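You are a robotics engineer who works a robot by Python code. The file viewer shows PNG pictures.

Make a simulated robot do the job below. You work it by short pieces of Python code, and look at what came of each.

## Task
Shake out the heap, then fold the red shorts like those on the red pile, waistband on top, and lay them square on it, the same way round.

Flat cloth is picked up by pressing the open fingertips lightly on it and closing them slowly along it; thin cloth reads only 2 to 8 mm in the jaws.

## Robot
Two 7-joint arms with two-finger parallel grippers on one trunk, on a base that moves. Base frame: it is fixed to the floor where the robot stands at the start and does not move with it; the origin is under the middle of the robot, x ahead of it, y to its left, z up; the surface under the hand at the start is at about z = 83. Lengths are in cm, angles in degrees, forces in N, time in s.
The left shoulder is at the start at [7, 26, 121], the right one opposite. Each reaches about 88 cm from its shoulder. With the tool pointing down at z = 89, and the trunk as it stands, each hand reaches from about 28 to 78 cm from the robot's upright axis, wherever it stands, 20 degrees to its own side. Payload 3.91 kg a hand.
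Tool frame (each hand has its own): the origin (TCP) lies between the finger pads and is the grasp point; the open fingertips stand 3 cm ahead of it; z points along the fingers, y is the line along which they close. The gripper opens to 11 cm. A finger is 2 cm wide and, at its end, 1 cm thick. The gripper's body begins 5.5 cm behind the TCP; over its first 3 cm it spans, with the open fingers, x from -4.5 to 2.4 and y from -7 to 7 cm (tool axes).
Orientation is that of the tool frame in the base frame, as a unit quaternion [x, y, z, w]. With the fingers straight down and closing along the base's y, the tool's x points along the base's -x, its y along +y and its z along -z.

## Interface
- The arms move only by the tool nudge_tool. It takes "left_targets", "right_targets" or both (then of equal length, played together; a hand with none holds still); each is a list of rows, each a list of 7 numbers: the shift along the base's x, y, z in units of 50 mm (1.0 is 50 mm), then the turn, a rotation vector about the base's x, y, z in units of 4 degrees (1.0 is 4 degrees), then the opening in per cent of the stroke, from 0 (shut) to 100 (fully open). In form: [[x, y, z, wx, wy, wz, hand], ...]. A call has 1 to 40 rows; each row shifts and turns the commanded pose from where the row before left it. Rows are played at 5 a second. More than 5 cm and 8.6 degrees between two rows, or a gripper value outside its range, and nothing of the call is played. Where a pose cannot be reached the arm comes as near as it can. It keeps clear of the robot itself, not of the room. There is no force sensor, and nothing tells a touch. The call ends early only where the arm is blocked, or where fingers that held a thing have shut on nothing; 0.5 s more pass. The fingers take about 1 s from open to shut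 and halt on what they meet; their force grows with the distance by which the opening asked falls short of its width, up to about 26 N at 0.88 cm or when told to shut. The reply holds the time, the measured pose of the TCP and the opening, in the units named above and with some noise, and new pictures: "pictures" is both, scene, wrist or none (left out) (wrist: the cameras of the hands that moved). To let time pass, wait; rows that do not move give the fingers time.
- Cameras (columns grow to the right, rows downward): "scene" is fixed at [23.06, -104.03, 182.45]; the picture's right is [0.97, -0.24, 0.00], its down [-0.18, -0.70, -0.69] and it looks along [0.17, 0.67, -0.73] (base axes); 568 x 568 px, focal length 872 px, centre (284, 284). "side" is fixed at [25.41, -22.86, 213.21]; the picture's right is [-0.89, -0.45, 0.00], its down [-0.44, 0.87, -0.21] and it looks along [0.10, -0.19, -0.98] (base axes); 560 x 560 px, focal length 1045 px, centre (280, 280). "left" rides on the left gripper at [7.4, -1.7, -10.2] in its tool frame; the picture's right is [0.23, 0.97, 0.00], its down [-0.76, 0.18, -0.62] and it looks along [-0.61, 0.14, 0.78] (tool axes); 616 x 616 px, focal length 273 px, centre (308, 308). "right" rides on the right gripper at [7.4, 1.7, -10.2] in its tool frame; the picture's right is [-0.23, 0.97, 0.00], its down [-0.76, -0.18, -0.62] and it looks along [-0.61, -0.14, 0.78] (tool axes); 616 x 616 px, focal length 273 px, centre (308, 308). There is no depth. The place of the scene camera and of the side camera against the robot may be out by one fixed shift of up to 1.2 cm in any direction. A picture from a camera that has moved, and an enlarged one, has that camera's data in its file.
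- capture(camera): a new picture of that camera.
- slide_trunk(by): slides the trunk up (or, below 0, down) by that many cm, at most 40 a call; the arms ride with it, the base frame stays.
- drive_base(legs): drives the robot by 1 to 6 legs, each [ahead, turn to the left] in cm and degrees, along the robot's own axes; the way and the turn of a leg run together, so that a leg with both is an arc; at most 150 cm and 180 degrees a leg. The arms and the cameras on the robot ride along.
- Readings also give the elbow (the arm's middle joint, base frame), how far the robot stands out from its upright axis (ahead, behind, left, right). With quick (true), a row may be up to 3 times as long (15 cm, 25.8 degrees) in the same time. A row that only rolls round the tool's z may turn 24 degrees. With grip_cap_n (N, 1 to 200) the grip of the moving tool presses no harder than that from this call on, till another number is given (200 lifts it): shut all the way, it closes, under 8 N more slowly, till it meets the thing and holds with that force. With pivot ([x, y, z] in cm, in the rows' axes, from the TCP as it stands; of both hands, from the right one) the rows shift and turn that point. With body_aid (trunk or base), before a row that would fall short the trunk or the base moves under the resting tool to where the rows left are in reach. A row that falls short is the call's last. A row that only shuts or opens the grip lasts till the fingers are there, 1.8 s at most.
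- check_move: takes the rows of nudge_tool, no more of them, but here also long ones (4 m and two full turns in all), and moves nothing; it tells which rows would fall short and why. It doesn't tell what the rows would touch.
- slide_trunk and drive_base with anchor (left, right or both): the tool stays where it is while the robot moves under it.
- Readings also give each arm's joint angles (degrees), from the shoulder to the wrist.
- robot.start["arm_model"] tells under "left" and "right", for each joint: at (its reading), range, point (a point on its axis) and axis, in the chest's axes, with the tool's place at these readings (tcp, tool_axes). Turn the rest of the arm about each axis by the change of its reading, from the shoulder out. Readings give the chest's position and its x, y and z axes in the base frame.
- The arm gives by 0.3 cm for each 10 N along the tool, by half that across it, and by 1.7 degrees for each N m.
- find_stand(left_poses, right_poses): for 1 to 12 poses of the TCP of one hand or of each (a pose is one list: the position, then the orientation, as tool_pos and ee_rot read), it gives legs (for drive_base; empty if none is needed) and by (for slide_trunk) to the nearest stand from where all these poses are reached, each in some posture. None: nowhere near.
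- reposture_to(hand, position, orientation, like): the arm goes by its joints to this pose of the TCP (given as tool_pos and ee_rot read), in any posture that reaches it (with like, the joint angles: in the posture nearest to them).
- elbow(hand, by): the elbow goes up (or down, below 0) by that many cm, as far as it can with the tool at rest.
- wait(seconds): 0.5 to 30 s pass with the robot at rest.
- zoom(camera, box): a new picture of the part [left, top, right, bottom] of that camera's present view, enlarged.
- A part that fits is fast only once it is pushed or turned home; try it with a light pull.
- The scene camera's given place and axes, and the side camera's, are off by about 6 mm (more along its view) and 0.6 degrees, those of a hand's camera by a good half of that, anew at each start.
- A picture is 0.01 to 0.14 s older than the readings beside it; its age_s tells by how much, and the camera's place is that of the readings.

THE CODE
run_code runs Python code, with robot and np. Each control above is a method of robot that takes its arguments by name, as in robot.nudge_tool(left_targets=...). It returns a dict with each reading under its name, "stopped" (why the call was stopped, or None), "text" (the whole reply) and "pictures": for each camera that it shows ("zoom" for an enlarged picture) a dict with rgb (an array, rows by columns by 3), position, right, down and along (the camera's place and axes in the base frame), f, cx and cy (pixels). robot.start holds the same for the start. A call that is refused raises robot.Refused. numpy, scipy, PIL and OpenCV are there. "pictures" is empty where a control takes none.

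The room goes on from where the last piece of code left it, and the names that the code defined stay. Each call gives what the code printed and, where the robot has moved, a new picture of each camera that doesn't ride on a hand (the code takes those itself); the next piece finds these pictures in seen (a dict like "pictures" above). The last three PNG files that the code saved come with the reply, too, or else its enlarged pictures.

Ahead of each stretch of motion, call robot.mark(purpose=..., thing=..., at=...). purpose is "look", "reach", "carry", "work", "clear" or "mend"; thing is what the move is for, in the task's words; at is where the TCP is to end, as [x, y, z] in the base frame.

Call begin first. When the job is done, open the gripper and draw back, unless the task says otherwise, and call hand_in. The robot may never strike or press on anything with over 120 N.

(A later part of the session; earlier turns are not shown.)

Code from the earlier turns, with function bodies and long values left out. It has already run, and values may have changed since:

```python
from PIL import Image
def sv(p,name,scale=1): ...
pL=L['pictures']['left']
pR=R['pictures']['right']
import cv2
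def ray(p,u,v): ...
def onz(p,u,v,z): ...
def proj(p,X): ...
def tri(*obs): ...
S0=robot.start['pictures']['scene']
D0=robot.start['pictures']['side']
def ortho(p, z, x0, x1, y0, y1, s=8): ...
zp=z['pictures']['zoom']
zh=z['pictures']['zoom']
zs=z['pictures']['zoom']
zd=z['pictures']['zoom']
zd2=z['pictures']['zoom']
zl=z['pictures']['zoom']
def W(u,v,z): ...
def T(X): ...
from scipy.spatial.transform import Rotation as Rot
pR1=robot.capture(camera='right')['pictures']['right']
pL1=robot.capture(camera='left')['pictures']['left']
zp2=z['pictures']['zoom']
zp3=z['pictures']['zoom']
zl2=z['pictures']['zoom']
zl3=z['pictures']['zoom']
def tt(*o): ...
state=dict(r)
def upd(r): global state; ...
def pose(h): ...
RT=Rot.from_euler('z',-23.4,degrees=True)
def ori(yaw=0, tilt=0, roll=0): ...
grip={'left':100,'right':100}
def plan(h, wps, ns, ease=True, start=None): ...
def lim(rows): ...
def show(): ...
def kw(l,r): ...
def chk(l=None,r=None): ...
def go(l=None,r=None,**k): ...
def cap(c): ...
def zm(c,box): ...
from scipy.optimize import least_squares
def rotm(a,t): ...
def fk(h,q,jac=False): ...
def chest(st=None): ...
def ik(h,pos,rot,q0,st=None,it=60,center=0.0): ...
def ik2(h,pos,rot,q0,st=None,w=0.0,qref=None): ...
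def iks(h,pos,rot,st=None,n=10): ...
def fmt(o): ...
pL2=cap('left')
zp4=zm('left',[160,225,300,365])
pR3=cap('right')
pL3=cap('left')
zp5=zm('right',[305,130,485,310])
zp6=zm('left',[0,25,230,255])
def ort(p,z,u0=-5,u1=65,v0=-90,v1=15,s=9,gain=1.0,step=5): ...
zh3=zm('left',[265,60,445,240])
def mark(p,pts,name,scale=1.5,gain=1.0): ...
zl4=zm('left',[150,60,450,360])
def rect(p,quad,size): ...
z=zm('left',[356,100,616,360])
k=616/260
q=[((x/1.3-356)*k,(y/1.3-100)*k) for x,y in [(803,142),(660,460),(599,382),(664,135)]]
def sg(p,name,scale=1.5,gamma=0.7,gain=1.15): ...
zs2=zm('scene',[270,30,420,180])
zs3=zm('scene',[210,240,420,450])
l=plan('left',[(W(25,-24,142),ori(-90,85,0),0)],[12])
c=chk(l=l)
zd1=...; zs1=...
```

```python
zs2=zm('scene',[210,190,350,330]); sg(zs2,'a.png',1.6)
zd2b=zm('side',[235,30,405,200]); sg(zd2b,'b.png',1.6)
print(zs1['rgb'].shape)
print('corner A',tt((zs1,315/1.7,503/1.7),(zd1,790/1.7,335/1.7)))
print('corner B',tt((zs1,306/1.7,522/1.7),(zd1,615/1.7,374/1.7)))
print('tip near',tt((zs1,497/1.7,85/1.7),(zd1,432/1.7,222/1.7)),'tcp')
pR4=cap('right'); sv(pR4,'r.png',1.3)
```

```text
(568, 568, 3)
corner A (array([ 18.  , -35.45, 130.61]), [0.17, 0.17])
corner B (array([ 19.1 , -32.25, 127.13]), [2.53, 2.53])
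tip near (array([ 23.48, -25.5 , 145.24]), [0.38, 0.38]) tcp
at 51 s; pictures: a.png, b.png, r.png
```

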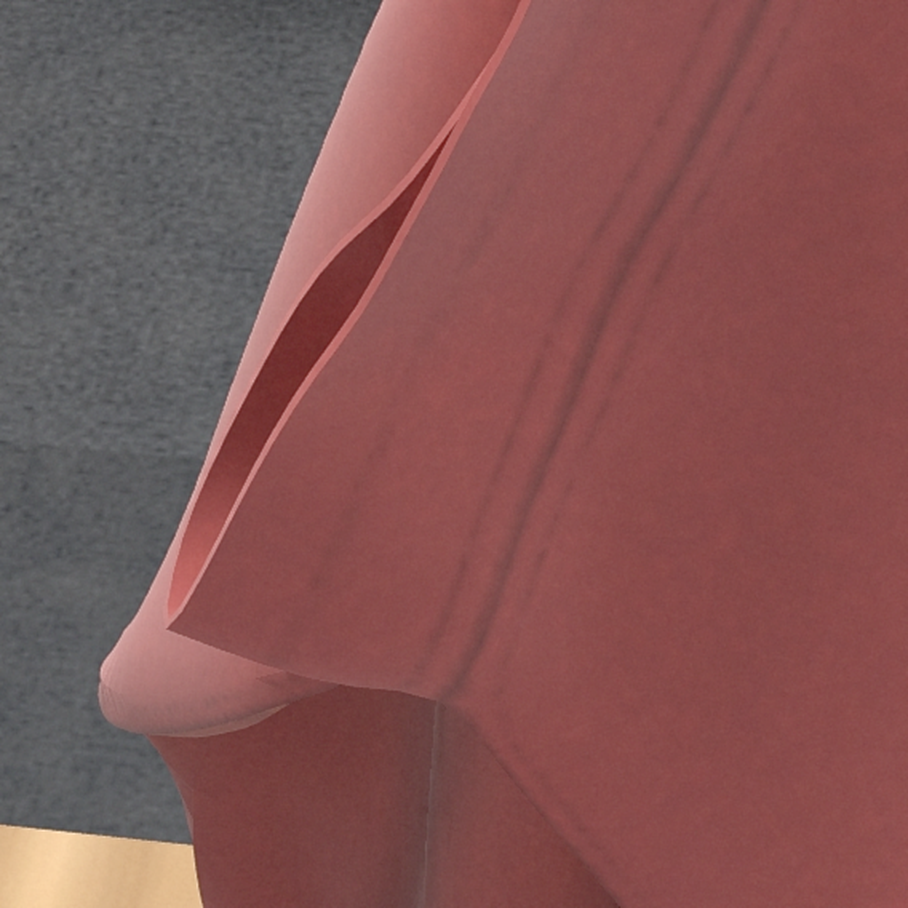

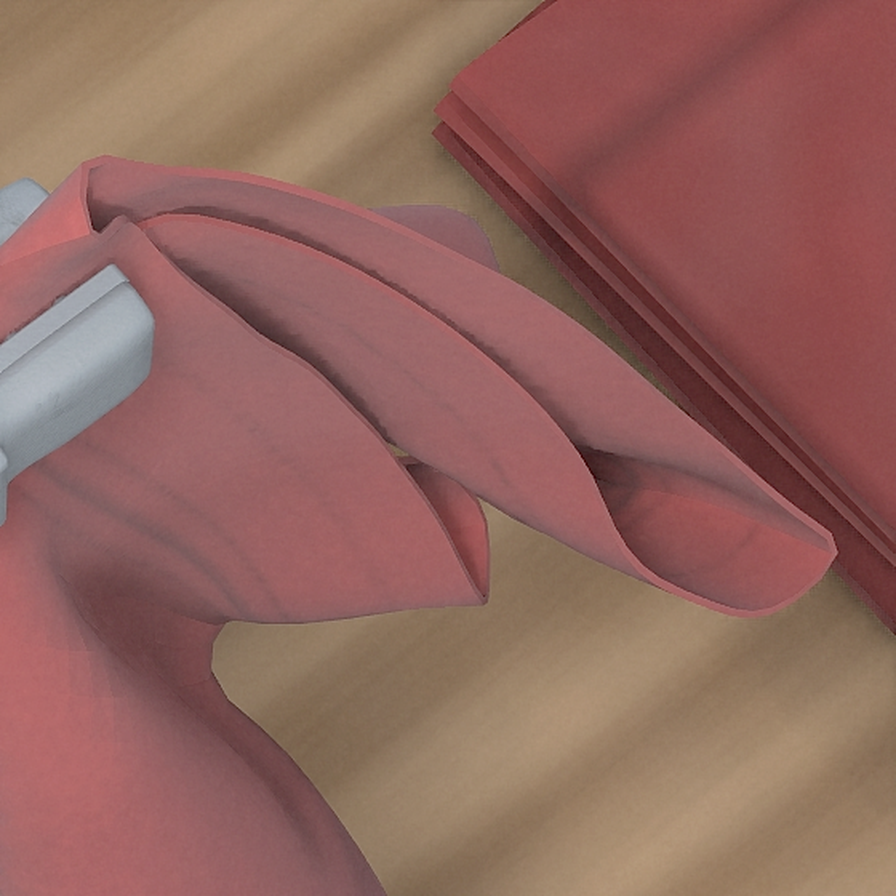

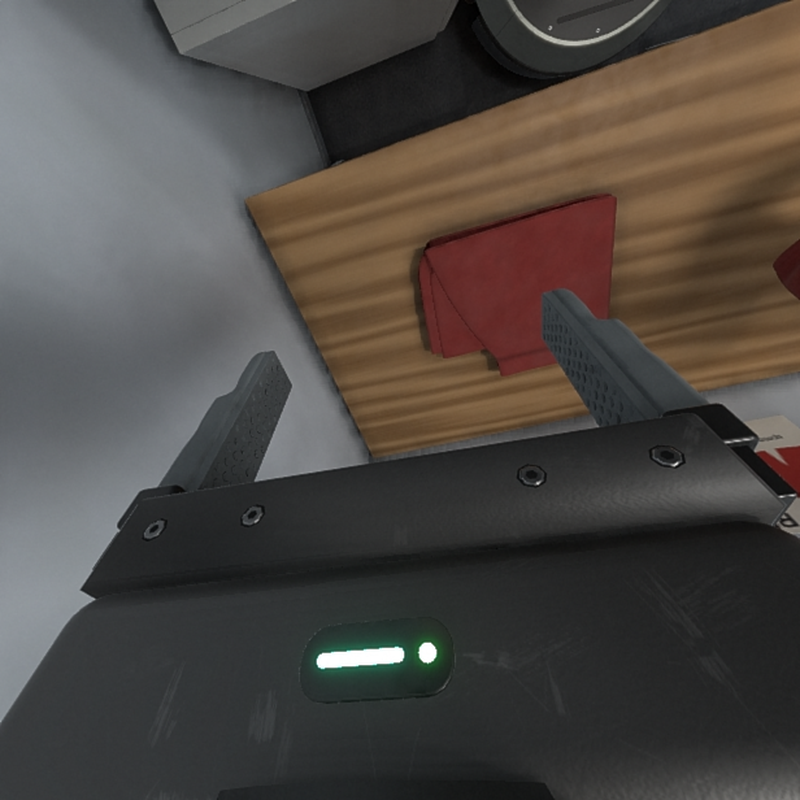

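```python
def toolpt(h,p): 
    P,R=pose(h); return P+R.apply(p)
w=state['left_width']/2
tips=[toolpt('left',[x,y,3]) for x in (-1,1) for y in (-w,w)]
zs_t=zm('scene',[295,20,395,120]); zd_t=zm('side',[190,40,290,140])
mark(zs_t,tips,'a.png',1.5,1.5); mark(zd_t,tips,'b.png',1.5,1.5)
```

```text
at 51 s; pictures: a.png, b.png
```

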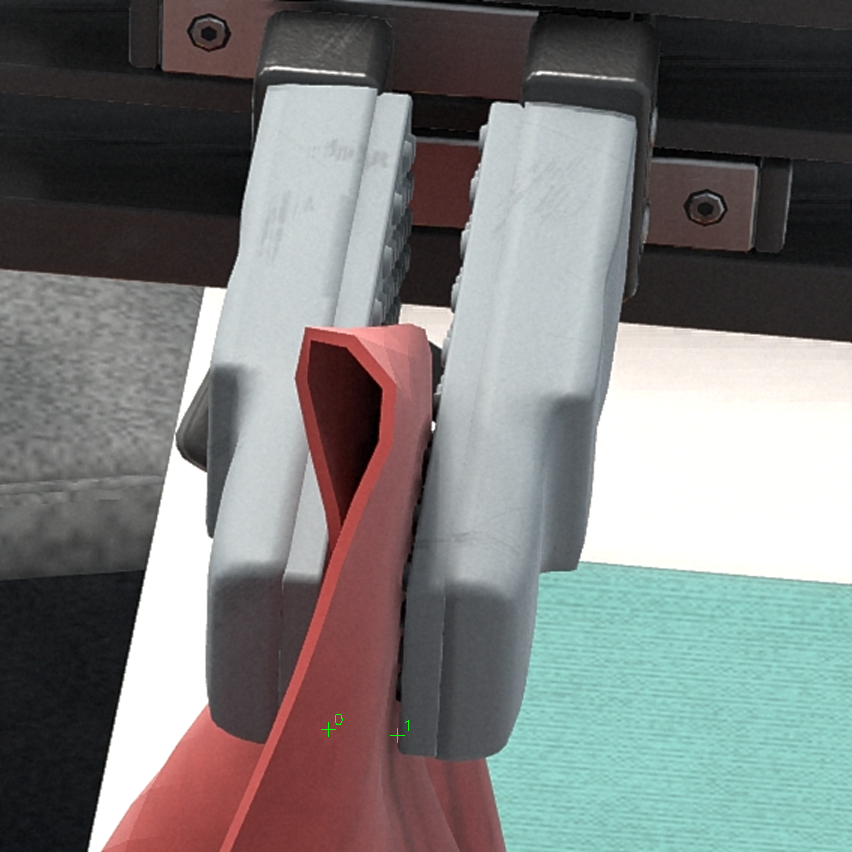

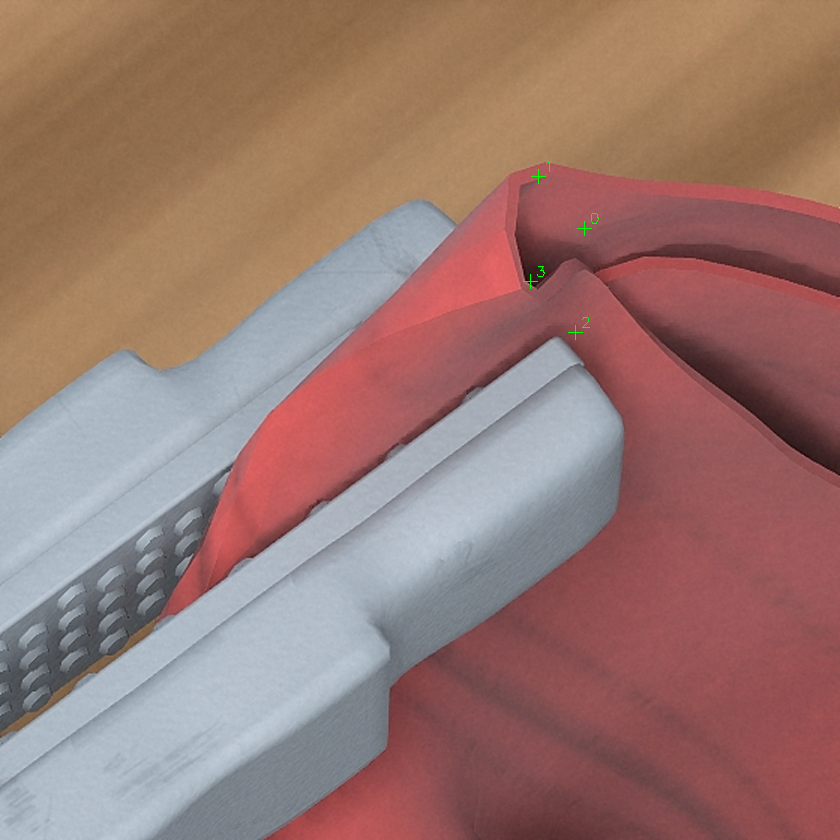

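```python
import copy
obs={ # name: [(cam,pic,u,v)]
'tcorner':[('scene',S0,180,315),('side',D0,228,552),('left',pL3,754/1.5,72/1.5),('left',pL2,647/1.5,86/1.5),('left',pL1,497/1.5,71/1.5),('right',pR,900/1.5,49/1.5)],
'hem':[('side',zd,864/1.7,657/1.7),('left',zl2,62/1.5,71/1.5),('right',zh,258/1.5,62/1.5),('scene',zs,50/1.6,688/1.6),('left',zh3,245/1.5,71/1.5)],
'T':[('side',zd2,480/1.5,638/1.5),('left',zl4,515/1.5,488/1.5),('left',zl2,738/1.5,488/1.5),('left',zl,95/1.5,255/1.5),('left',zh3,756/1.5,478/1.5)],
'crotch':[('left',zl2,88/1.5,558/1.5),('right',zh,160/1.5,538/1.5),('scene',zs,412/1.6,692/1.6),('left',zh3,147/1.5,525/1.5)],
'small':[('side',zd2,155/1.5,190/1.5),('left',zl4,128/1.5,313/1.5),('left',zl2,740/1.5,718/1.5),('left',zl,170/1.5,830/1.5)],
'p1':[('right',zp,587/1.5,866/1.5),('side',zp2,76/1.7,166/1.7),('left',zl3,186/1.3,695/1.3),('left',zp4,805/1.5,647/1.5)],
'p2':[('right',zp,608/1.5,851/1.5),('side',zp2,66/1.7,184/1.7),('left',zl3,249/1.3,666/1.3),('left',zp4,814/1.5,627/1.5)],
'p3':[('right',zp,621/1.5,833/1.5),('side',zp2,63/1.7,202/1.7),('left',zl3,297/1.3,632/1.3),('left',zp4,816/1.5,604/1.5)],
'p4':[('right',zp,517/1.5,195/1.5),('side',zp2,560/1.7,735/1.7),('right',zp3,734/1.5,229/1.5),('left',zp4,490/1.5,114/1.5),('left',zp6,826/1.5,265/1.5)],
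'wr':[('right',zp5,416/1.5,817/1.5),('left',zp6,475/1.5,780/1.5),('left',zp4,443/1.5,771/1.5),('right',zp,152/1.5,810/1.5)],
'h1':[('right',zp5,188/1.5,748/1.5),('left',zp6,236/1.5,612/1.5),('left',zp4,178/1.5,733/1.5)],
'h2':[('right',zp5,143/1.5,732/1.5),('left',zp6,189/1.5,574/1.5),('left',zp4,128/1.5,722/1.5)],
'tr':[('right',pR3,283/1.5,232/1.5),('left',pL2,60/1.5,406/1.5),('right',pR1,68/1.5,432/1.5)],
'wc':[('side',D0,156,483),('left',pL2,666/1.5,190/1.5),('left',pL1,489/1.5,238/1.5),('left',pL,272/1.5,122/1.5)],
'red':[('scene',S0,517,235),('left',pL2,846/1.5,369/1.5),('left',pL1,594/1.5,525/1.5),('left',pL,331/1.5,502/1.5),('left',pL3,711/1.5,451/1.5)],
'green':[('scene',S0,522,311),('left',pL2,738/1.5,405/1.5),('left',pL1,491/1.5,517/1.5)],
'shirt':[('scene',S0,338,84),('left',pL,551/1.5,392/1.5)][:0]+[('scene',S0,325,166),('left',pL,551/1.5,392/1.5),('left',pL1,808/1.5,336/1.5)],
}
fixed=[(tips[1],'scene',zs_t,406/1.5,590/1.5),(tips[3],'scene',zs_t,396/1.5,752/1.5),(tips[0],'side',zd_t,549/1.5,329/1.5)]
cams=['scene','side','left','right']
def corr(p,c):
    q=dict(p); B=np.array([p['right'],p['down'],p['along']]).T
    B2=B@Rot.from_rotvec(np.radians(c[3:])).as_matrix()
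    q['position']=np.array(p['position'])+B@c[:3]; q['right'],q['down'],q['along']=B2.T; return q
names=list(obs); X0=np.array([tri(*[o[1:] for o in obs[n]])[0] for n in names])
def rerr(p,u,v,X):
    uv=proj(p,X); d=(X-p['position'])@p['along']; return (uv-[u,v])/p['f']*d
def res(x):
    C=dict(zip(cams,x[:24].reshape(4,6))); X=x[24:].reshape(-1,3); r=[]
    for n,Xi in zip(names,X):
        for c,p,u,v in obs[n]: r+=list(rerr(corr(p,C[c]),u,v,Xi)/(0.15 if p['f']>1100 else 0.25))
    for Xi,c,p,u,v in fixed: r+=list(rerr(corr(p,C[c]),u,v,Xi)/0.1)
    for c in cams: r+=list(C[c]/(np.array([1,1,1.2,.6,.6,.6]) if c in('scene','side') else np.array([.25,.25,.3,.3,.3,.3])))
    return np.array(r)
s=least_squares(res,np.r_[np.zeros(24),X0.ravel()],loss='soft_l1')
CC=dict(zip(cams,s.x[:24].reshape(4,6))); print(CC); print(np.sqrt(np.mean(s.fun**2)))
for n,X in zip(names,s.x[24:].reshape(-1,3)): print(n,T(X),[round(float(np.linalg.norm(rerr(corr(p,CC[c]),u,v,X))),2) for c,p,u,v in obs[n]])
print([np.linalg.norm(rerr(corr(p,CC[c]),u,v,X)).round(2) for X,c,p,u,v in fixed])
print('A',tt((corr(zs2,CC['scene']),168/1.6,625/1.6),(corr(zd2b,CC['side']),835/1.6,548/1.6)))
```

```text
{'scene': array([-0.49,  1.01,  0.34, -0.22,  0.32,  0.28]), 'side': array([ 0.7 , -0.63,  0.78,  0.27, -0.38,  0.25]), 'left': array([ 0.09, -0.04, -0.15, -0.  , -0.02, -0.11]), 'right': array([-0.16,  0.07,  0.12, -0.06, -0.14, -0.12])}
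0.30997466716040173
tcorner [ 1.06 -0.83 82.47] [0.18, 0.13, 0.05, 0.16, 0.04, 0.07]
hem [ 10.44 -32.12  83.9 ] [0.04, 0.03, 0.14, 0.04, 0.1]
T [ 18.32 -11.29  88.21] [0.12, 0.18, 0.0, 0.09, 0.13]
crotch [ 23.81 -33.05  88.79] [0.1, 0.14, 0.09, 0.09]
small [ 28.63 -12.01  84.76] [0.02, 0.1, 0.07, 0.02]
p1 [ 42.73 -50.6   86.48] [0.12, 0.0, 0.04, 0.05]
p2 [ 42.98 -50.4   84.86] [0.02, 0.01, 0.07, 0.08]
p3 [ 43.05 -50.42  83.19] [0.05, 0.03, 0.07, 0.06]
p4 [ 16.37 -50.52  83.81] [0.14, 0.02, 0.09, 0.04, 0.01]
wr [ 42.67 -69.63  86.83] [0.06, 0.09, 0.08, 0.11]
h1 [ 35.89 -79.68  86.51] [0.01, 0.07, 0.03]
h2 [ 34.55 -81.56  86.28] [0.03, 0.04, 0.02]
tr [   2.7  -103.32   82.85] [0.05, 0.07, 0.09]
wc [13.3   1.1  79.42] [0.09, 0.05, 0.11, 0.11]
red [51.93 25.81 81.41] [0.05, 0.09, 0.1, 0.05, 0.23]
green [52.15  8.64 81.65] [0.04, 0.05, 0.08]
shirt [17.88 40.57 80.02] [0.07, 0.08, 0.05]
[np.float64(0.04), np.float64(0.05), np.float64(0.03)]
A (array([ 18.27, -36.21, 128.88]), [0.04, 0.04])
at 51 s; pictures: none, as the robot has not moved
```

```python
def cap(c): return corr(robot.capture(camera=c)['pictures'][c],CC[c])
def zm(c,box): return corr(robot.zoom(camera=c,box=[int(x) for x in box])['pictures']['zoom'],CC[c])
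def track(h,poses,q0,st=None):
    q=np.array(q0,float)
    for p,R in poses:
        q,e,el=ik2(h,p,R,q,st,w=0.3,qref=q); print(h,np.round(T(p)),np.round(q).astype(int),'err',round(e,2),'elbow',np.round(el))
    return q
o=iks('right',W(20,-58,134),ori(45,65,0),n=16); print(fmt(o))
o=iks('right',W(36,-35,128),ori(42,65,0),n=16); print(fmt(o))
q=track('right',[(W(20,-58,134),ori(45,65,0)),(W(30,-42,131),ori(42,65,0)),(W(36,-35,128),ori(42,65,0)),(W(32,-38,148),ori(70,30,0)),(W(30,-42,140),ori(0,20,90)),(W(50,-42,130),ori(0,35,90)),(W(30,-42,105),ori(0,35,90)),(W(5,-42,86),ori(0,35,90))],[80,50,-80,120,0,0,-90])
```

```text
[([58, 79, -37, 138, -45, -1, 103], [-12, -92, 137]), ([-18, 110, 13, 138, -8, -3, 100], [-14, -90, 152]), ([148, 22, 144, 138, 68, 0, 94], [0, -71, 168])]
[([75, 33, -68, 112, -43, -33, 99], [13, -74, 133]), ([42, -20, -13, 109, 80, -107, -95], [7, -42, 116])]
right [ 20. -58. 134.] [ 94  82 -80 138 -35  -2 103] err 0.01 elbow [-13. -92. 141.]
right [ 30. -42. 131.] [ 92  48 -86 127 -35 -29 111] err 0.0 elbow [  7. -82. 141.]
right [ 36. -35. 128.] [ 87  35 -87 113 -31 -31 104] err 0.0 elbow [ 13. -75. 139.]
right [ 32. -38. 148.] [ 136   19 -113   83  -50   45  101] err 0.01 elbow [  7. -65. 166.]
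right [ 30. -42. 140.] [ 143   11 -125  100  -56   27   85] err 0.0 elbow [  5. -60. 169.]
right [ 50. -42. 130.] [ 120    0 -137   65  -42   13   71] err 0.0 elbow [ 15. -54. 157.]
right [ 30. -42. 105.] [ 104    1 -143  109  -41  -35   99] err 0.0 elbow [ 18. -55. 147.]
right [  5. -42.  86.] [  48   20 -121  114  -37  -89   64] err 0.01 elbow [  6. -66. 115.]
at 51 s; pictures: none, as the robot has not moved
```

```python
pr=W(24,-55,134); Rr=ori(42,65,0)
q1,e,el=ik2('right',pr,Rr,[90,60,-82,130,-35,-15,105],w=0.3,qref=[90,60,-82,130,-35,-15,105]); print(q1,e,el)
q0=np.array(state['right_joint angles']); c,C=chest()
for s_ in np.linspace(0,1,7):
    p,R_,pts=fk('right',q0+(q1-q0)*s_); print(T(C@p+c),T(C@pts[3]+c),T(C@pts[5]+c))
```

```text
[ 92.9   73.01 -79.18 134.93 -37.15 -10.54 106.57] 0.000438934979820636 [ -6.82 -90.39 141.45]
[  6.85 -79.73 133.47] [-17.33 -83.89 164.15] [  6.84 -79.73 152.47]
[  7.02 -81.15 130.71] [-22.55 -87.56 158.6 ] [  3.17 -83.2  149.2 ]
[  9.4  -79.69 127.88] [-24.48 -90.26 151.91] [  2.13 -83.91 144.92]
[ 13.53 -75.61 126.45] [-23.03 -91.92 145.64] [  3.58 -82.01 141.32]
[ 18.17 -69.54 127.23] [-18.78 -92.49 141.24] [  6.46 -77.98 139.58]
[ 21.94 -62.33 130.04] [-12.89 -91.97 139.71] [  9.37 -72.53 139.99]
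[ 24. -55. 134.] [ -6.82 -90.39 141.45] [ 11.2  -66.52 142.03]
at 51 s; pictures: none, as the robot has not moved
```

```python
robot.mark(purpose='reach',thing='the red shorts (first waist corner)',at=[float(x) for x in W(36,-35,128)])
l=plan('left',[(W(33,-21,142),ori(-50,85,0),0)],[8]); print(lim(l))
go(l=l)
res_=robot.reposture_to(hand='right',position=[float(x) for x in pr],orientation=[float(x) for x in Rr.as_quat()],like=[float(x) for x in q1]); upd(res_); show()
pR5=cap('right'); sv(pR5,'r.png',1.5)
zs1=zm('scene',[250,20,568,338]); sg(zs1,'a.png',1.6); zd1=zm('side',[80,0,360,280]); sg(zd1,'b.png',1.6)
```

```text
(np.float64(1.3), np.float64(6.14))
left uvz [ 32.99 -20.99 142.05] zax [ 0.64 -0.76 -0.09] yax [0.77 0.64 0.  ] w 0.63 q [94.4, 49.1, -84.4, 124.0, -15.3, -26.0, 100.7] elbow [ 11.03  22.86 142.3 ]
right uvz [  6.81 -79.79 133.43] zax [ 0.  0. -1.] yax [0.04 1.   0.  ] w 11.0 q [0.0, 129.3, 3.6, 122.3, -68.9, 34.1, 130.2] elbow [-17.44 -83.82 164.  ]
base [-24.86 -28.07] -2.4 chest z 139.93 t 53.1 stopped None
left uvz [ 32.99 -20.97 142.05] zax [ 0.64 -0.76 -0.09] yax [0.77 0.64 0.  ] w 0.63 q [95.5, 49.2, -85.8, 123.9, -14.5, -25.9, 101.0] elbow [ 11.03  22.86 142.7 ]
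right uvz [ 24.08 -54.97 133.99] zax [ 0.67  0.61 -0.42] yax [-0.67  0.74  0.  ] w 11.0 q [93.7, 72.8, -79.4, 134.7, -37.4, -10.1, 107.1] elbow [ -6.75 -90.42 141.3 ]
base [-24.86 -28.07] -2.4 chest z 139.83 t 56.9 stopped None
at 57 s; pictures: scene, side, r.png, a.png, b.png
```

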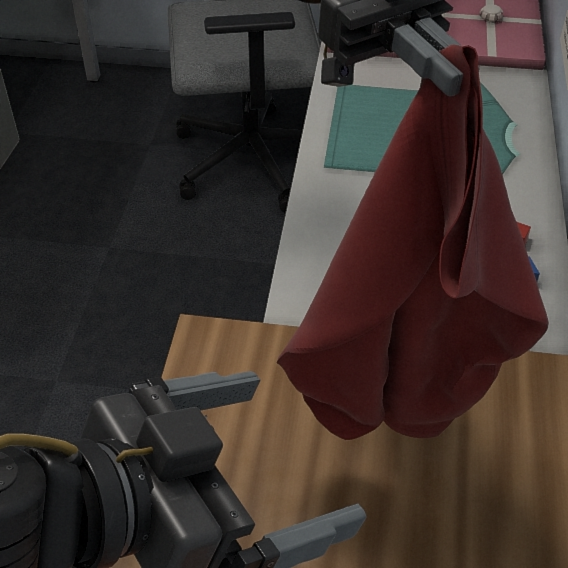

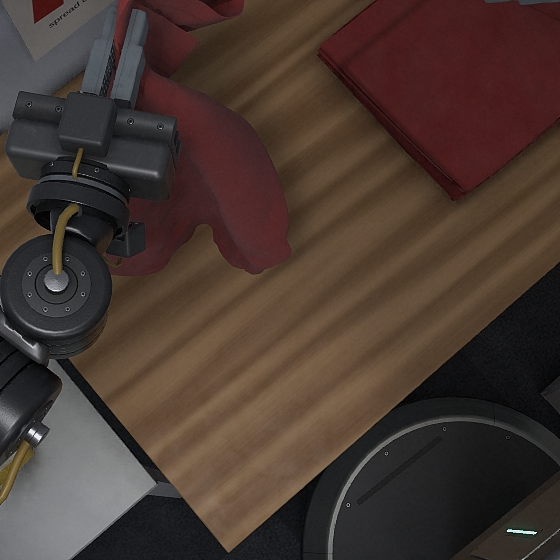

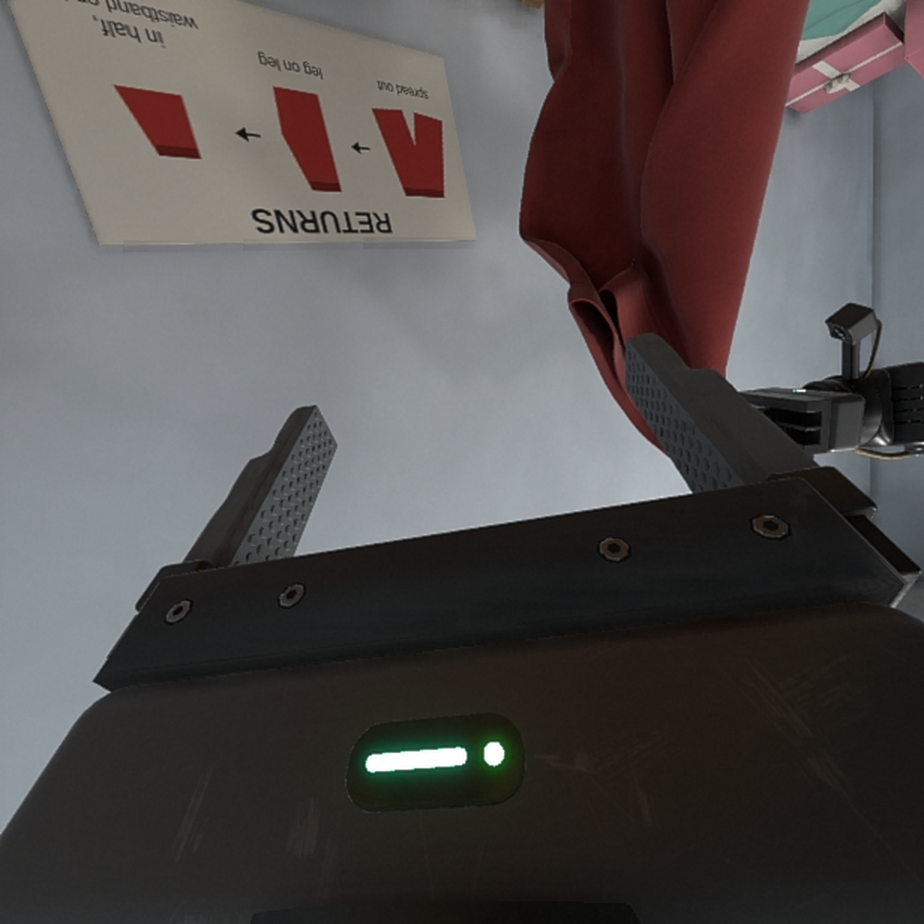

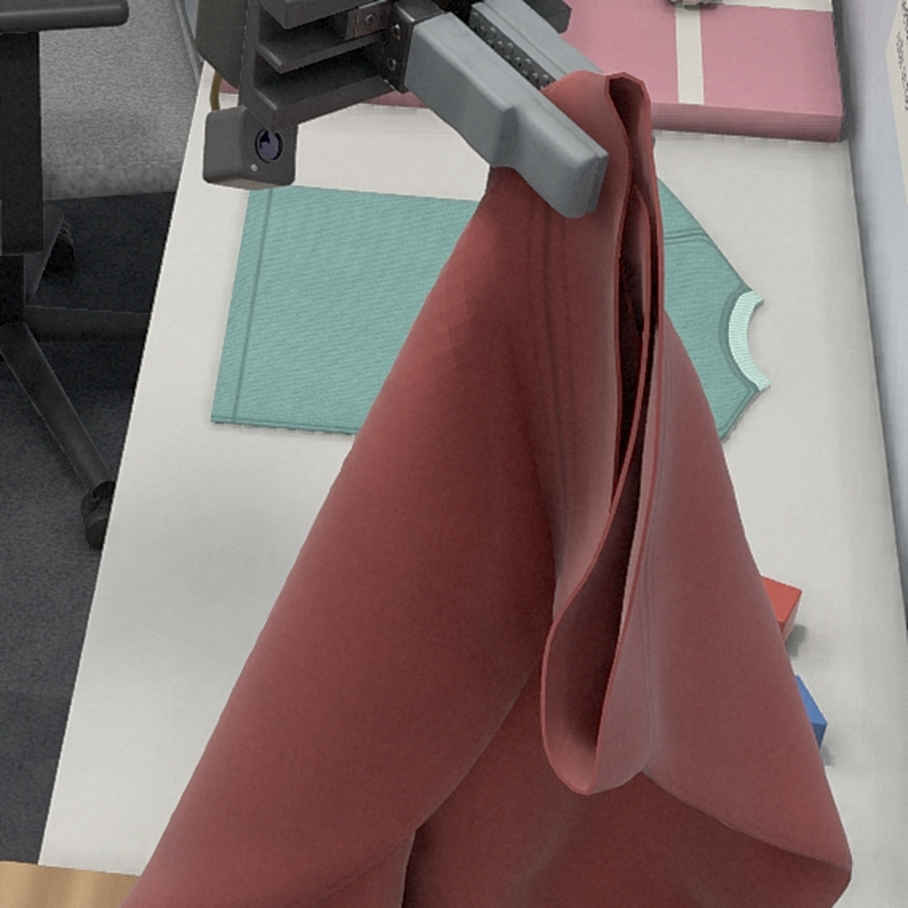

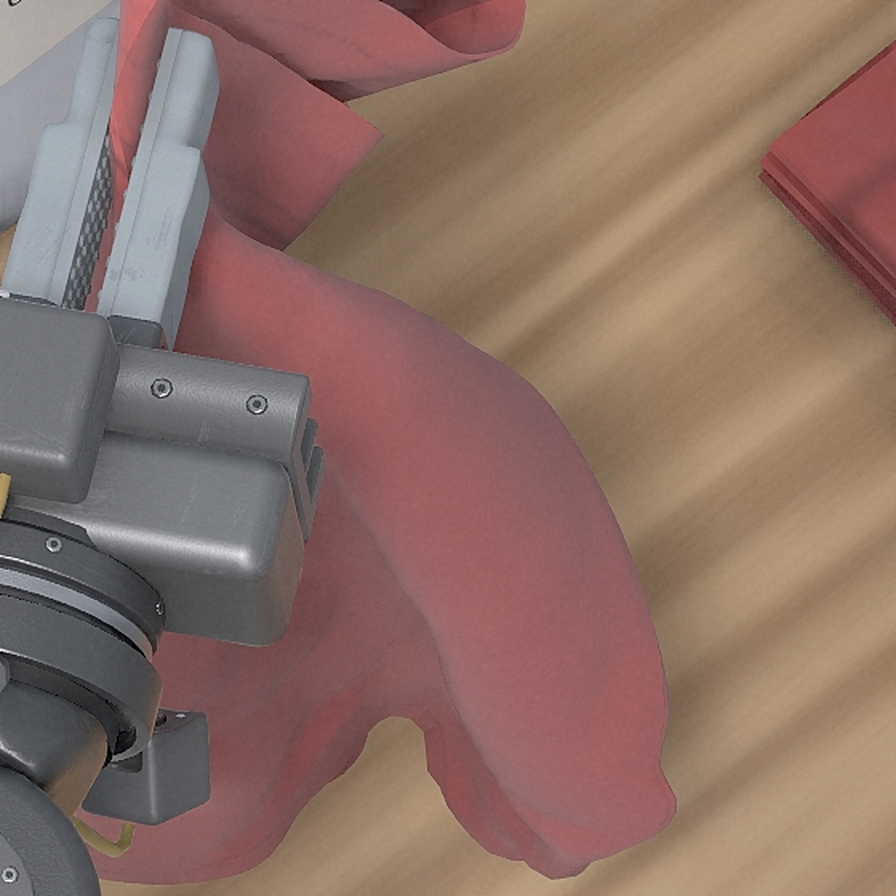

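```python
zr5=zm('right',[330,130,460,260]); sg(zr5,'a.png',1.5,0.6)
zs5=zm('scene',[410,200,530,320]); sg(zs5,'b.png',1.6,0.6)
print(tt((zs1,588/1.6,793/1.6),(zd1,520/1.6,40/1.6),(pR5,569/1.5,302/1.5)))
```

```text
(array([ 36.01, -33.98, 128.25]), [0.31, 0.6, 0.39])
at 57 s; pictures: a.png, b.png
```

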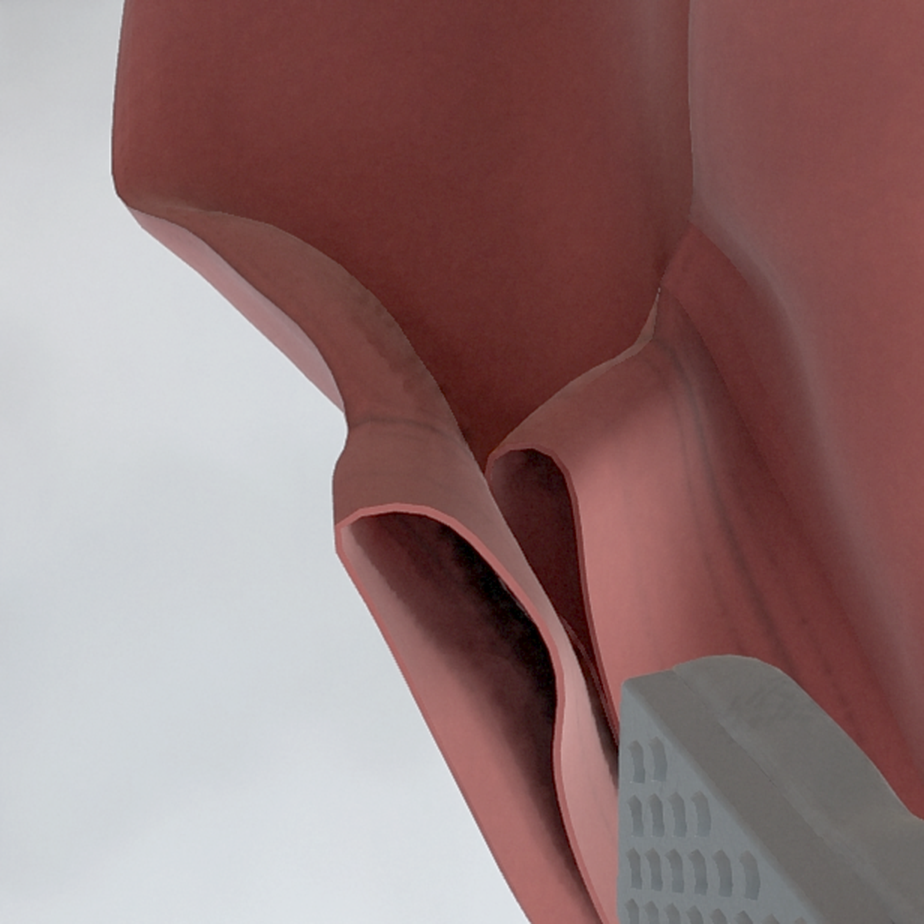

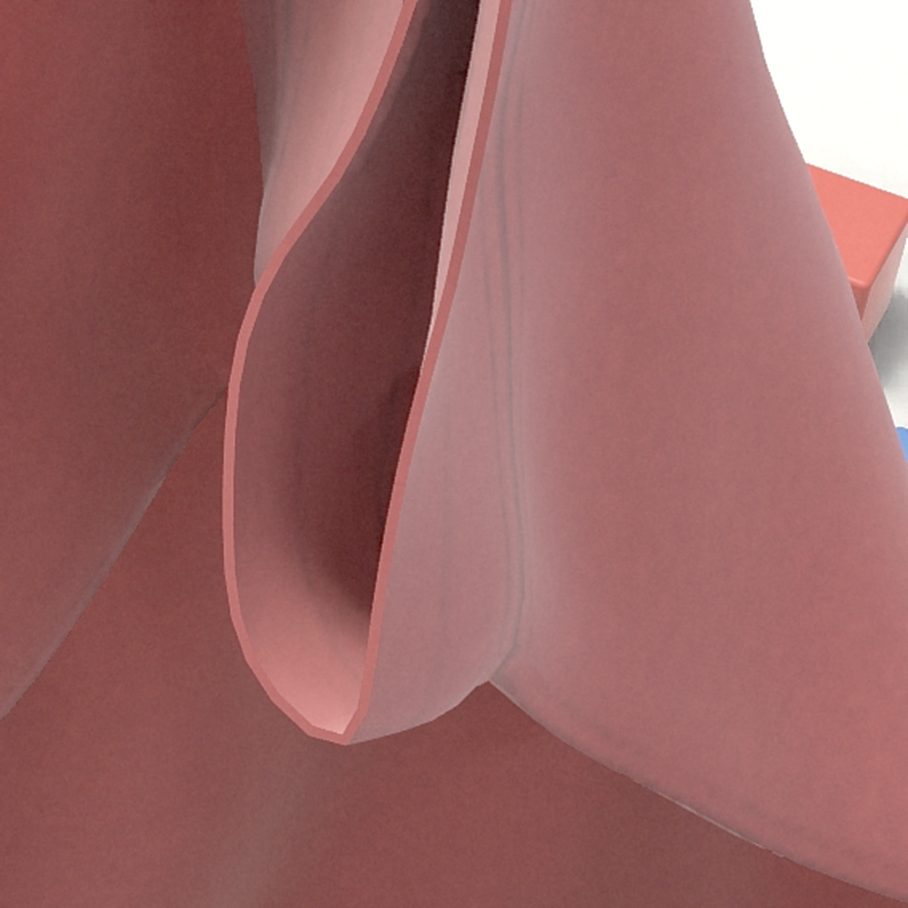

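```python
def dens(c,n=40):
    c=np.array(c,float); return np.vstack([np.linspace(c[i],c[i+1],n,endpoint=False) for i in range(len(c)-1)]+[c[-1:]])
def match(p1,pts,p2,curve):
    out=[]; cv=dens(curve)
    for u,v in pts:
        best=min((tri((p1,u,v),(p2,a,b)) +(i,) for i,(a,b) in enumerate(cv)),key=lambda t:np.linalg.norm(np.cross(t[0]-ray(p1,u,v)[0],ray(p1,u,v)[1])))
        out.append(best[0]); print((round(u),round(v)),T(best[0]),best[1],np.round(cv[best[2]]))
    return np.array(out)
print('corner',tt((zs5,345/1.6,740/1.6),(zr5,340/1.5,528/1.5)))
print('band end',tt((zs5,497/1.6,673/1.6),(zr5,348/1.5,428/1.5)))
print('outer rim'); Eo=match(zs5,np.array([(368,680),(385,540),(420,400),(465,220),(505,10)])/1.6,zr5,np.array([(338,535),(345,560),(385,635),(440,745),(490,860),(522,924)])/1.5)
print('inner rim'); Ei=match(zs5,np.array([(245,655),(229,540),(235,380),(262,280),(340,175),(408,10)])/1.6,zr5,np.array([(345,522),(390,508),(430,512),(470,540),(520,595),(552,650),(560,700),(558,770),(572,840),(605,920)])/1.5)
print('B',tt((zr5,492/1.5,462/1.5),(zd1,383/1.6,134/1.6)),tt((zr5,560/1.5,460/1.5),(zd1,383/1.6,134/1.6)))
```

```text
corner (array([ 36.19, -34.64, 128.84]), [0.04, 0.04])
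band end (array([ 38.13, -31.58, 126.92]), [0.0, 0.0])
outer rim
(230, 425) [ 36.37 -34.31 129.42] [0.0, 0.0] [231. 376.]
(241, 338) [ 36.33 -33.57 130.83] [0.0, 0.0] [259. 429.]
(262, 250) [ 36.5  -32.69 132.09] [0.0, 0.0] [282. 475.]
(291, 138) [ 36.71 -31.65 133.78] [0.0, 0.0] [309. 533.]
(316, 6) [ 36.8  -30.58 135.8 ] [0.01, 0.01] [339. 599.]
inner rim
(153, 409) [ 35.1  -33.68 128.94] [0.0, 0.0] [286. 341.]
(143, 338) [ 34.78 -32.81 129.81] [0.01, 0.01] [323. 371.]
(147, 238) [ 34.64 -31.73 131.18] [0.01, 0.01] [361. 420.]
(164, 175) [ 34.77 -31.26 132.25] [0.0, 0.0] [373. 462.]
(212, 109) [ 35.47 -30.42 133.12] [0.0, 0.0] [373. 495.]
(255, 6) [ 35.91 -29.74 134.95] [0.0, 0.0] [381. 560.]
B (array([ 36.26, -29.44, 127.85]), [0.46, 0.46]) (array([ 35.64, -29.07, 128.31]), [0.0, 0.0])
at 57 s; pictures: none, as the robot has not moved
```

```python
def unit(v): v=np.asarray(v,float); return v/np.linalg.norm(v)
def frame(z,x):  # table-frame axes -> base Rot
    z=unit(z); x=unit(np.asarray(x)-z*(np.asarray(x)@z)); return RT*Rot.from_matrix(np.array([x,np.cross(z,x),z]).T)
A=np.array([36.0,-34.3,128.8]); e1=unit([0.07,0.51,0.86]); e2=unit([0.47,0.75,-0.47]); e2=unit(e2-e1*(e1@e2)); n=np.cross(e1,e2); F=np.array([e1,e2,n])
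print([np.round(F@(T(X)-A),1).tolist() for X in Eo]); print([np.round(F@(T(X)-A),1).tolist() for X in Ei])
RA=frame(e2,-e1); gA=A+2.0*e1+0.2*e2+0.2*n
rr=plan('right',[(W(*(gA-6.5*e2)),RA,42)],[7]); c=chk(r=rr)
if 'every row' in c['text']:
    robot.mark(purpose='reach',thing='the red shorts (first waist corner)',at=[float(x) for x in W(*gA)])
    go(r=rr)
    zr6=zm('right',[190,100,450,360]); 
    mark(zr6,[W(*(gA+3*e2+s_*2.3*n)) for s_ in (-1,1)]+[W(*gA)],'a.png',1.5,1.5)
    zs6=zm('scene',[380,200,560,380]); mark(zs6,[W(*(gA+3*e2+s_*2.3*n)) for s_ in (-1,1)]+[W(*gA)],'b.png',1.5,1.5)
```

```text
[[0.6, -0.1, -0.4], [2.1, -0.3, -0.4], [3.7, -0.1, -0.4], [5.7, -0.1, -0.4], [8.0, -0.2, -0.4]]
[[0.4, -0.0, 1.0], [1.5, 0.1, 1.5], [3.2, 0.1, 1.9], [4.4, 0.0, 1.8], [5.6, 0.6, 1.4], [7.6, 0.4, 0.9]]
[(np.float64(3.51), np.float64(4.4))]
every row is in reach
left uvz [ 32.97 -21.02 142.05] zax [ 0.64 -0.76 -0.09] yax [0.77 0.64 0.  ] w 0.63 q [95.4, 49.2, -85.8, 124.0, -14.5, -25.9, 100.9] elbow [ 11.03  22.86 142.7 ]
right uvz [ 32.92 -37.93 133.48] zax [ 0.47  0.74 -0.48] yax [-0.88  0.44 -0.19] w 4.66 q [94.0, 40.9, -81.5, 112.2, -39.3, -6.2, 89.1] elbow [ 10.14 -78.32 142.5 ]
base [-24.86 -28.07] -2.4 chest z 139.87 t 59.3 stopped None
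at 59 s; pictures: scene, side, a.png, b.png
```

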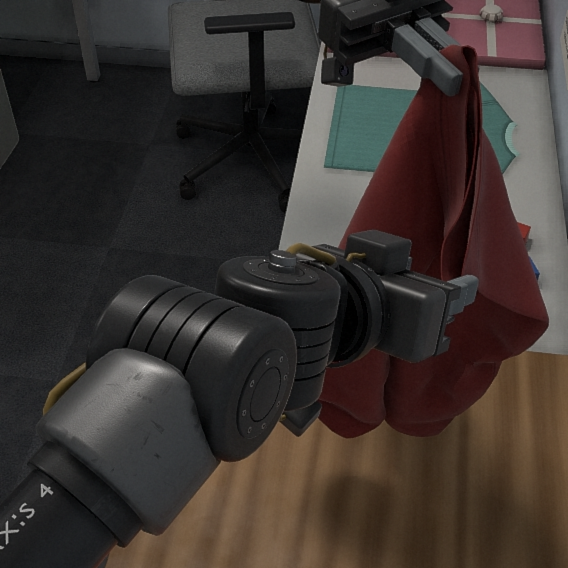

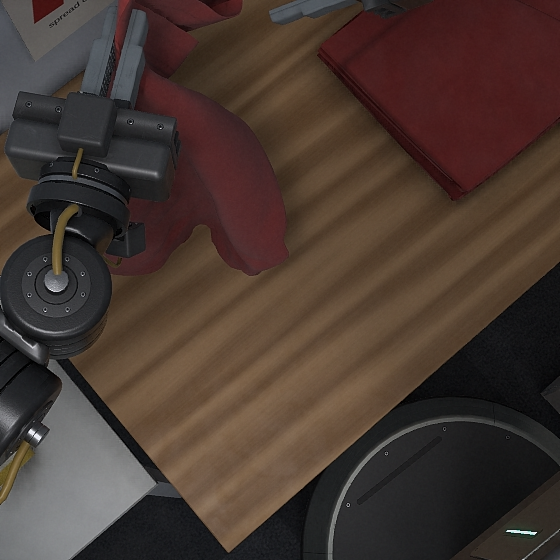

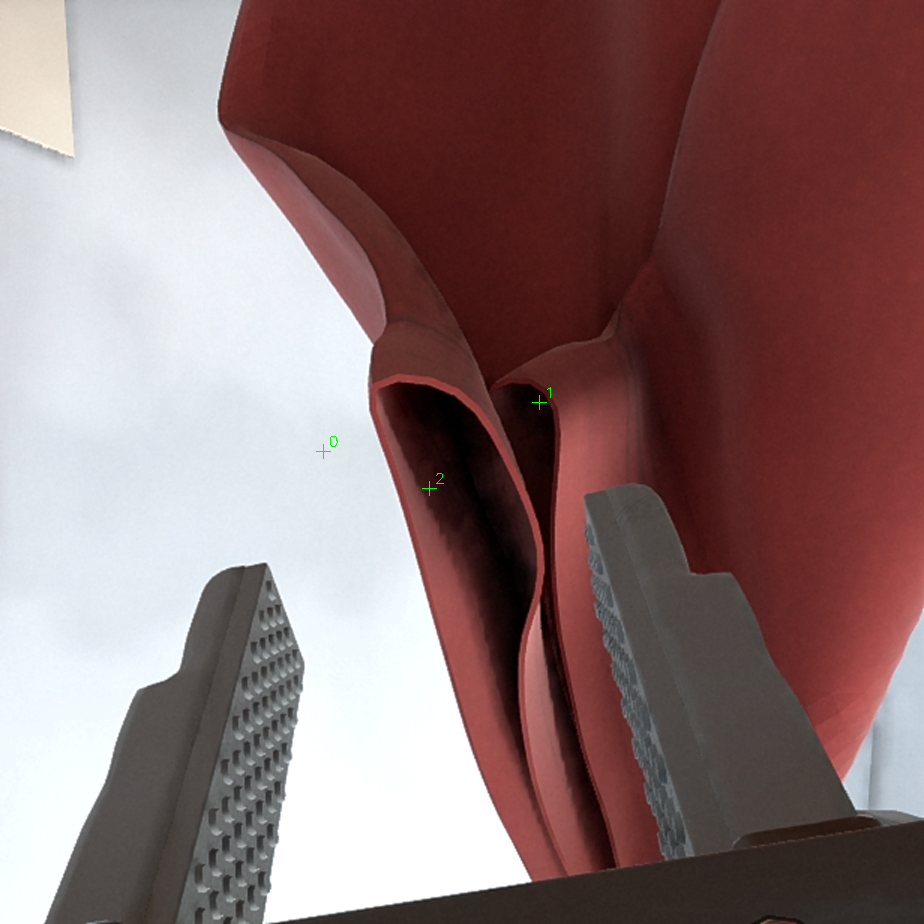

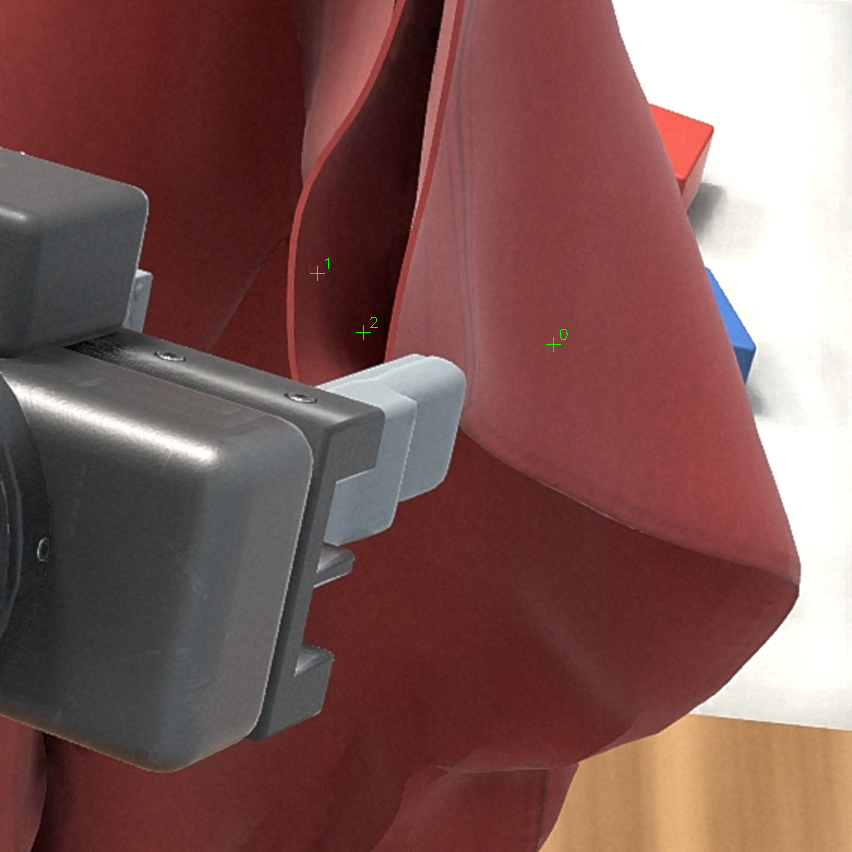

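```python
for a_,b_ in (((560,460),(553,400)),((492,462),(497,388)),((340,528),(373,395))):
    X,e=tri((zr5,a_[0]/1.5,a_[1]/1.5),(zr6,b_[0]/1.5,b_[1]/1.5)); print(F@(T(X)-A),e)
gA=A+1.9*e1+0.0*e2+0.5*n
rr=plan('right',[(W(*(gA-3.3*e2)),RA,42),(W(*gA),RA,42)],[2,2]); rr+=[[0,0,0,0,0,0,0]]
go(r=rr)
zr7=zm('right',[190,100,450,360]); sg(zr7,'a.png',1.5,0.6)
```

```text
[2.01 3.34 2.76] [0.05, 0.05]
[1.67 3.78 1.68] [0.04, 0.04]
[ 0.22  0.56 -0.44] [0.02, 0.02]
left uvz [ 32.98 -21.   142.04] zax [ 0.64 -0.76 -0.09] yax [0.77 0.64 0.  ] w 0.63 q [95.3, 49.2, -85.8, 124.0, -14.3, -25.9, 100.7] elbow [ 11.03  22.86 142.7 ]
right uvz [ 35.75 -33.14 130.31] zax [ 0.47  0.75 -0.47] yax [-0.88  0.43 -0.19] w 0.34 q [90.4, 33.2, -83.9, 104.9, -34.9, -9.0, 84.7] elbow [ 13.23 -74.14 140.5 ]
base [-24.86 -28.07] -2.4 chest z 139.98 t 61.3 stopped None
at 61 s; pictures: scene, side, a.png
```

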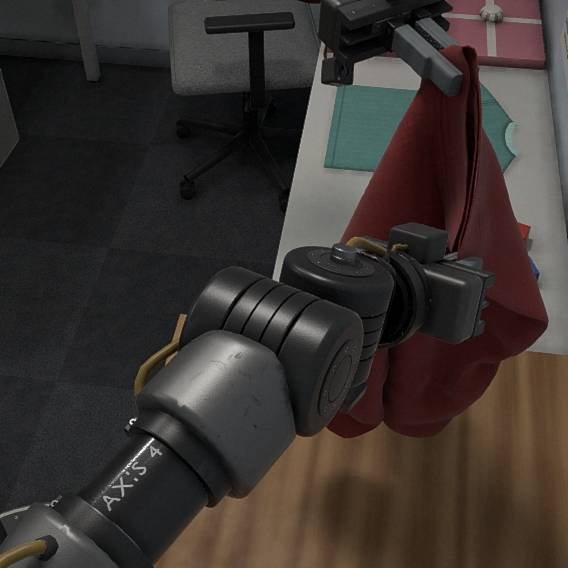

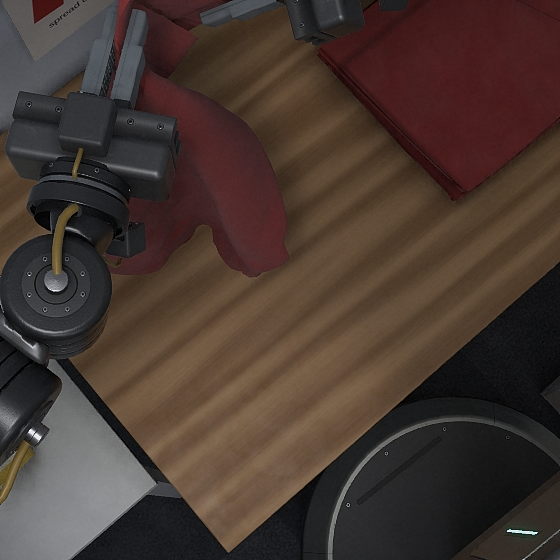

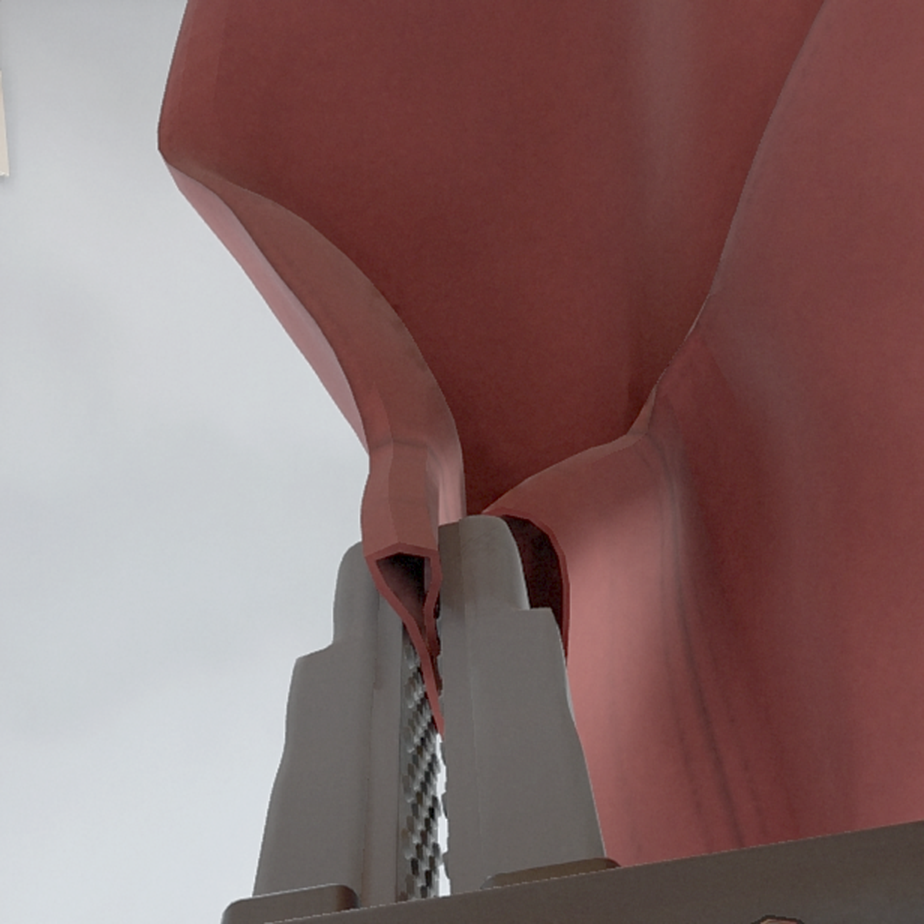

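```python
robot.mark(purpose='work',thing='the red shorts (hang them from the first waist corner)',at=[float(x) for x in W(31,-33,150)])
rr=plan('right',[(W(34,-35,140),ori(75,32,0),0),(W(31,-33,149),ori(90,0,0),0)],[6,6])
l=plan('left',[(W(31,-18,145),ori(-60,85,0),0)],[12])
print([round(float(np.linalg.norm(pose('right')[0]+5*np.sum(np.array(rr)[:i,:3],0)-pose('left')[0]-5*np.sum(np.array(l)[:i,:3],0))),1) for i in range(1,13)])
end=(W(31,-18,145),ori(-60,85,0))
l+=[[0,0,0,0,0,0,45]]; rr+=[[0,0,0,0,0,0,0]]
grip['left']=45
l2=plan('left',[(W(27,-9,143),ori(-62,80,0),45),(W(22,-3,128),ori(-65,68,0),45)],[4,6],start=end); grip['left']=0
l+=l2; rr+=[[0,0,0,0,0,0,0]]*len(l2)
c=chk(l=l,r=rr)
```

```text
[16.9, 16.6, 16.4, 16.1, 16.0, 16.0, 16.0, 16.0, 15.8, 15.7, 15.6, 15.5]
[(np.float64(3.85), np.float64(2.43)), (np.float64(1.94), np.float64(6.72))]
right hand would fall short: row 12 (row 12: the arm can't take that pose from this posture; short by 0.9 cm and 3.0 degrees; no clear posture reaches the last pose from here; it does with the base 10.0 cm ahead and 0.0 to the left; it does with the tool turned by [-6.0, -14.0, 0.0] degrees about the base axes; with body_aid the robot looks for a place from which the rows are in reach)
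at 62 s; pictures: scene, side
```

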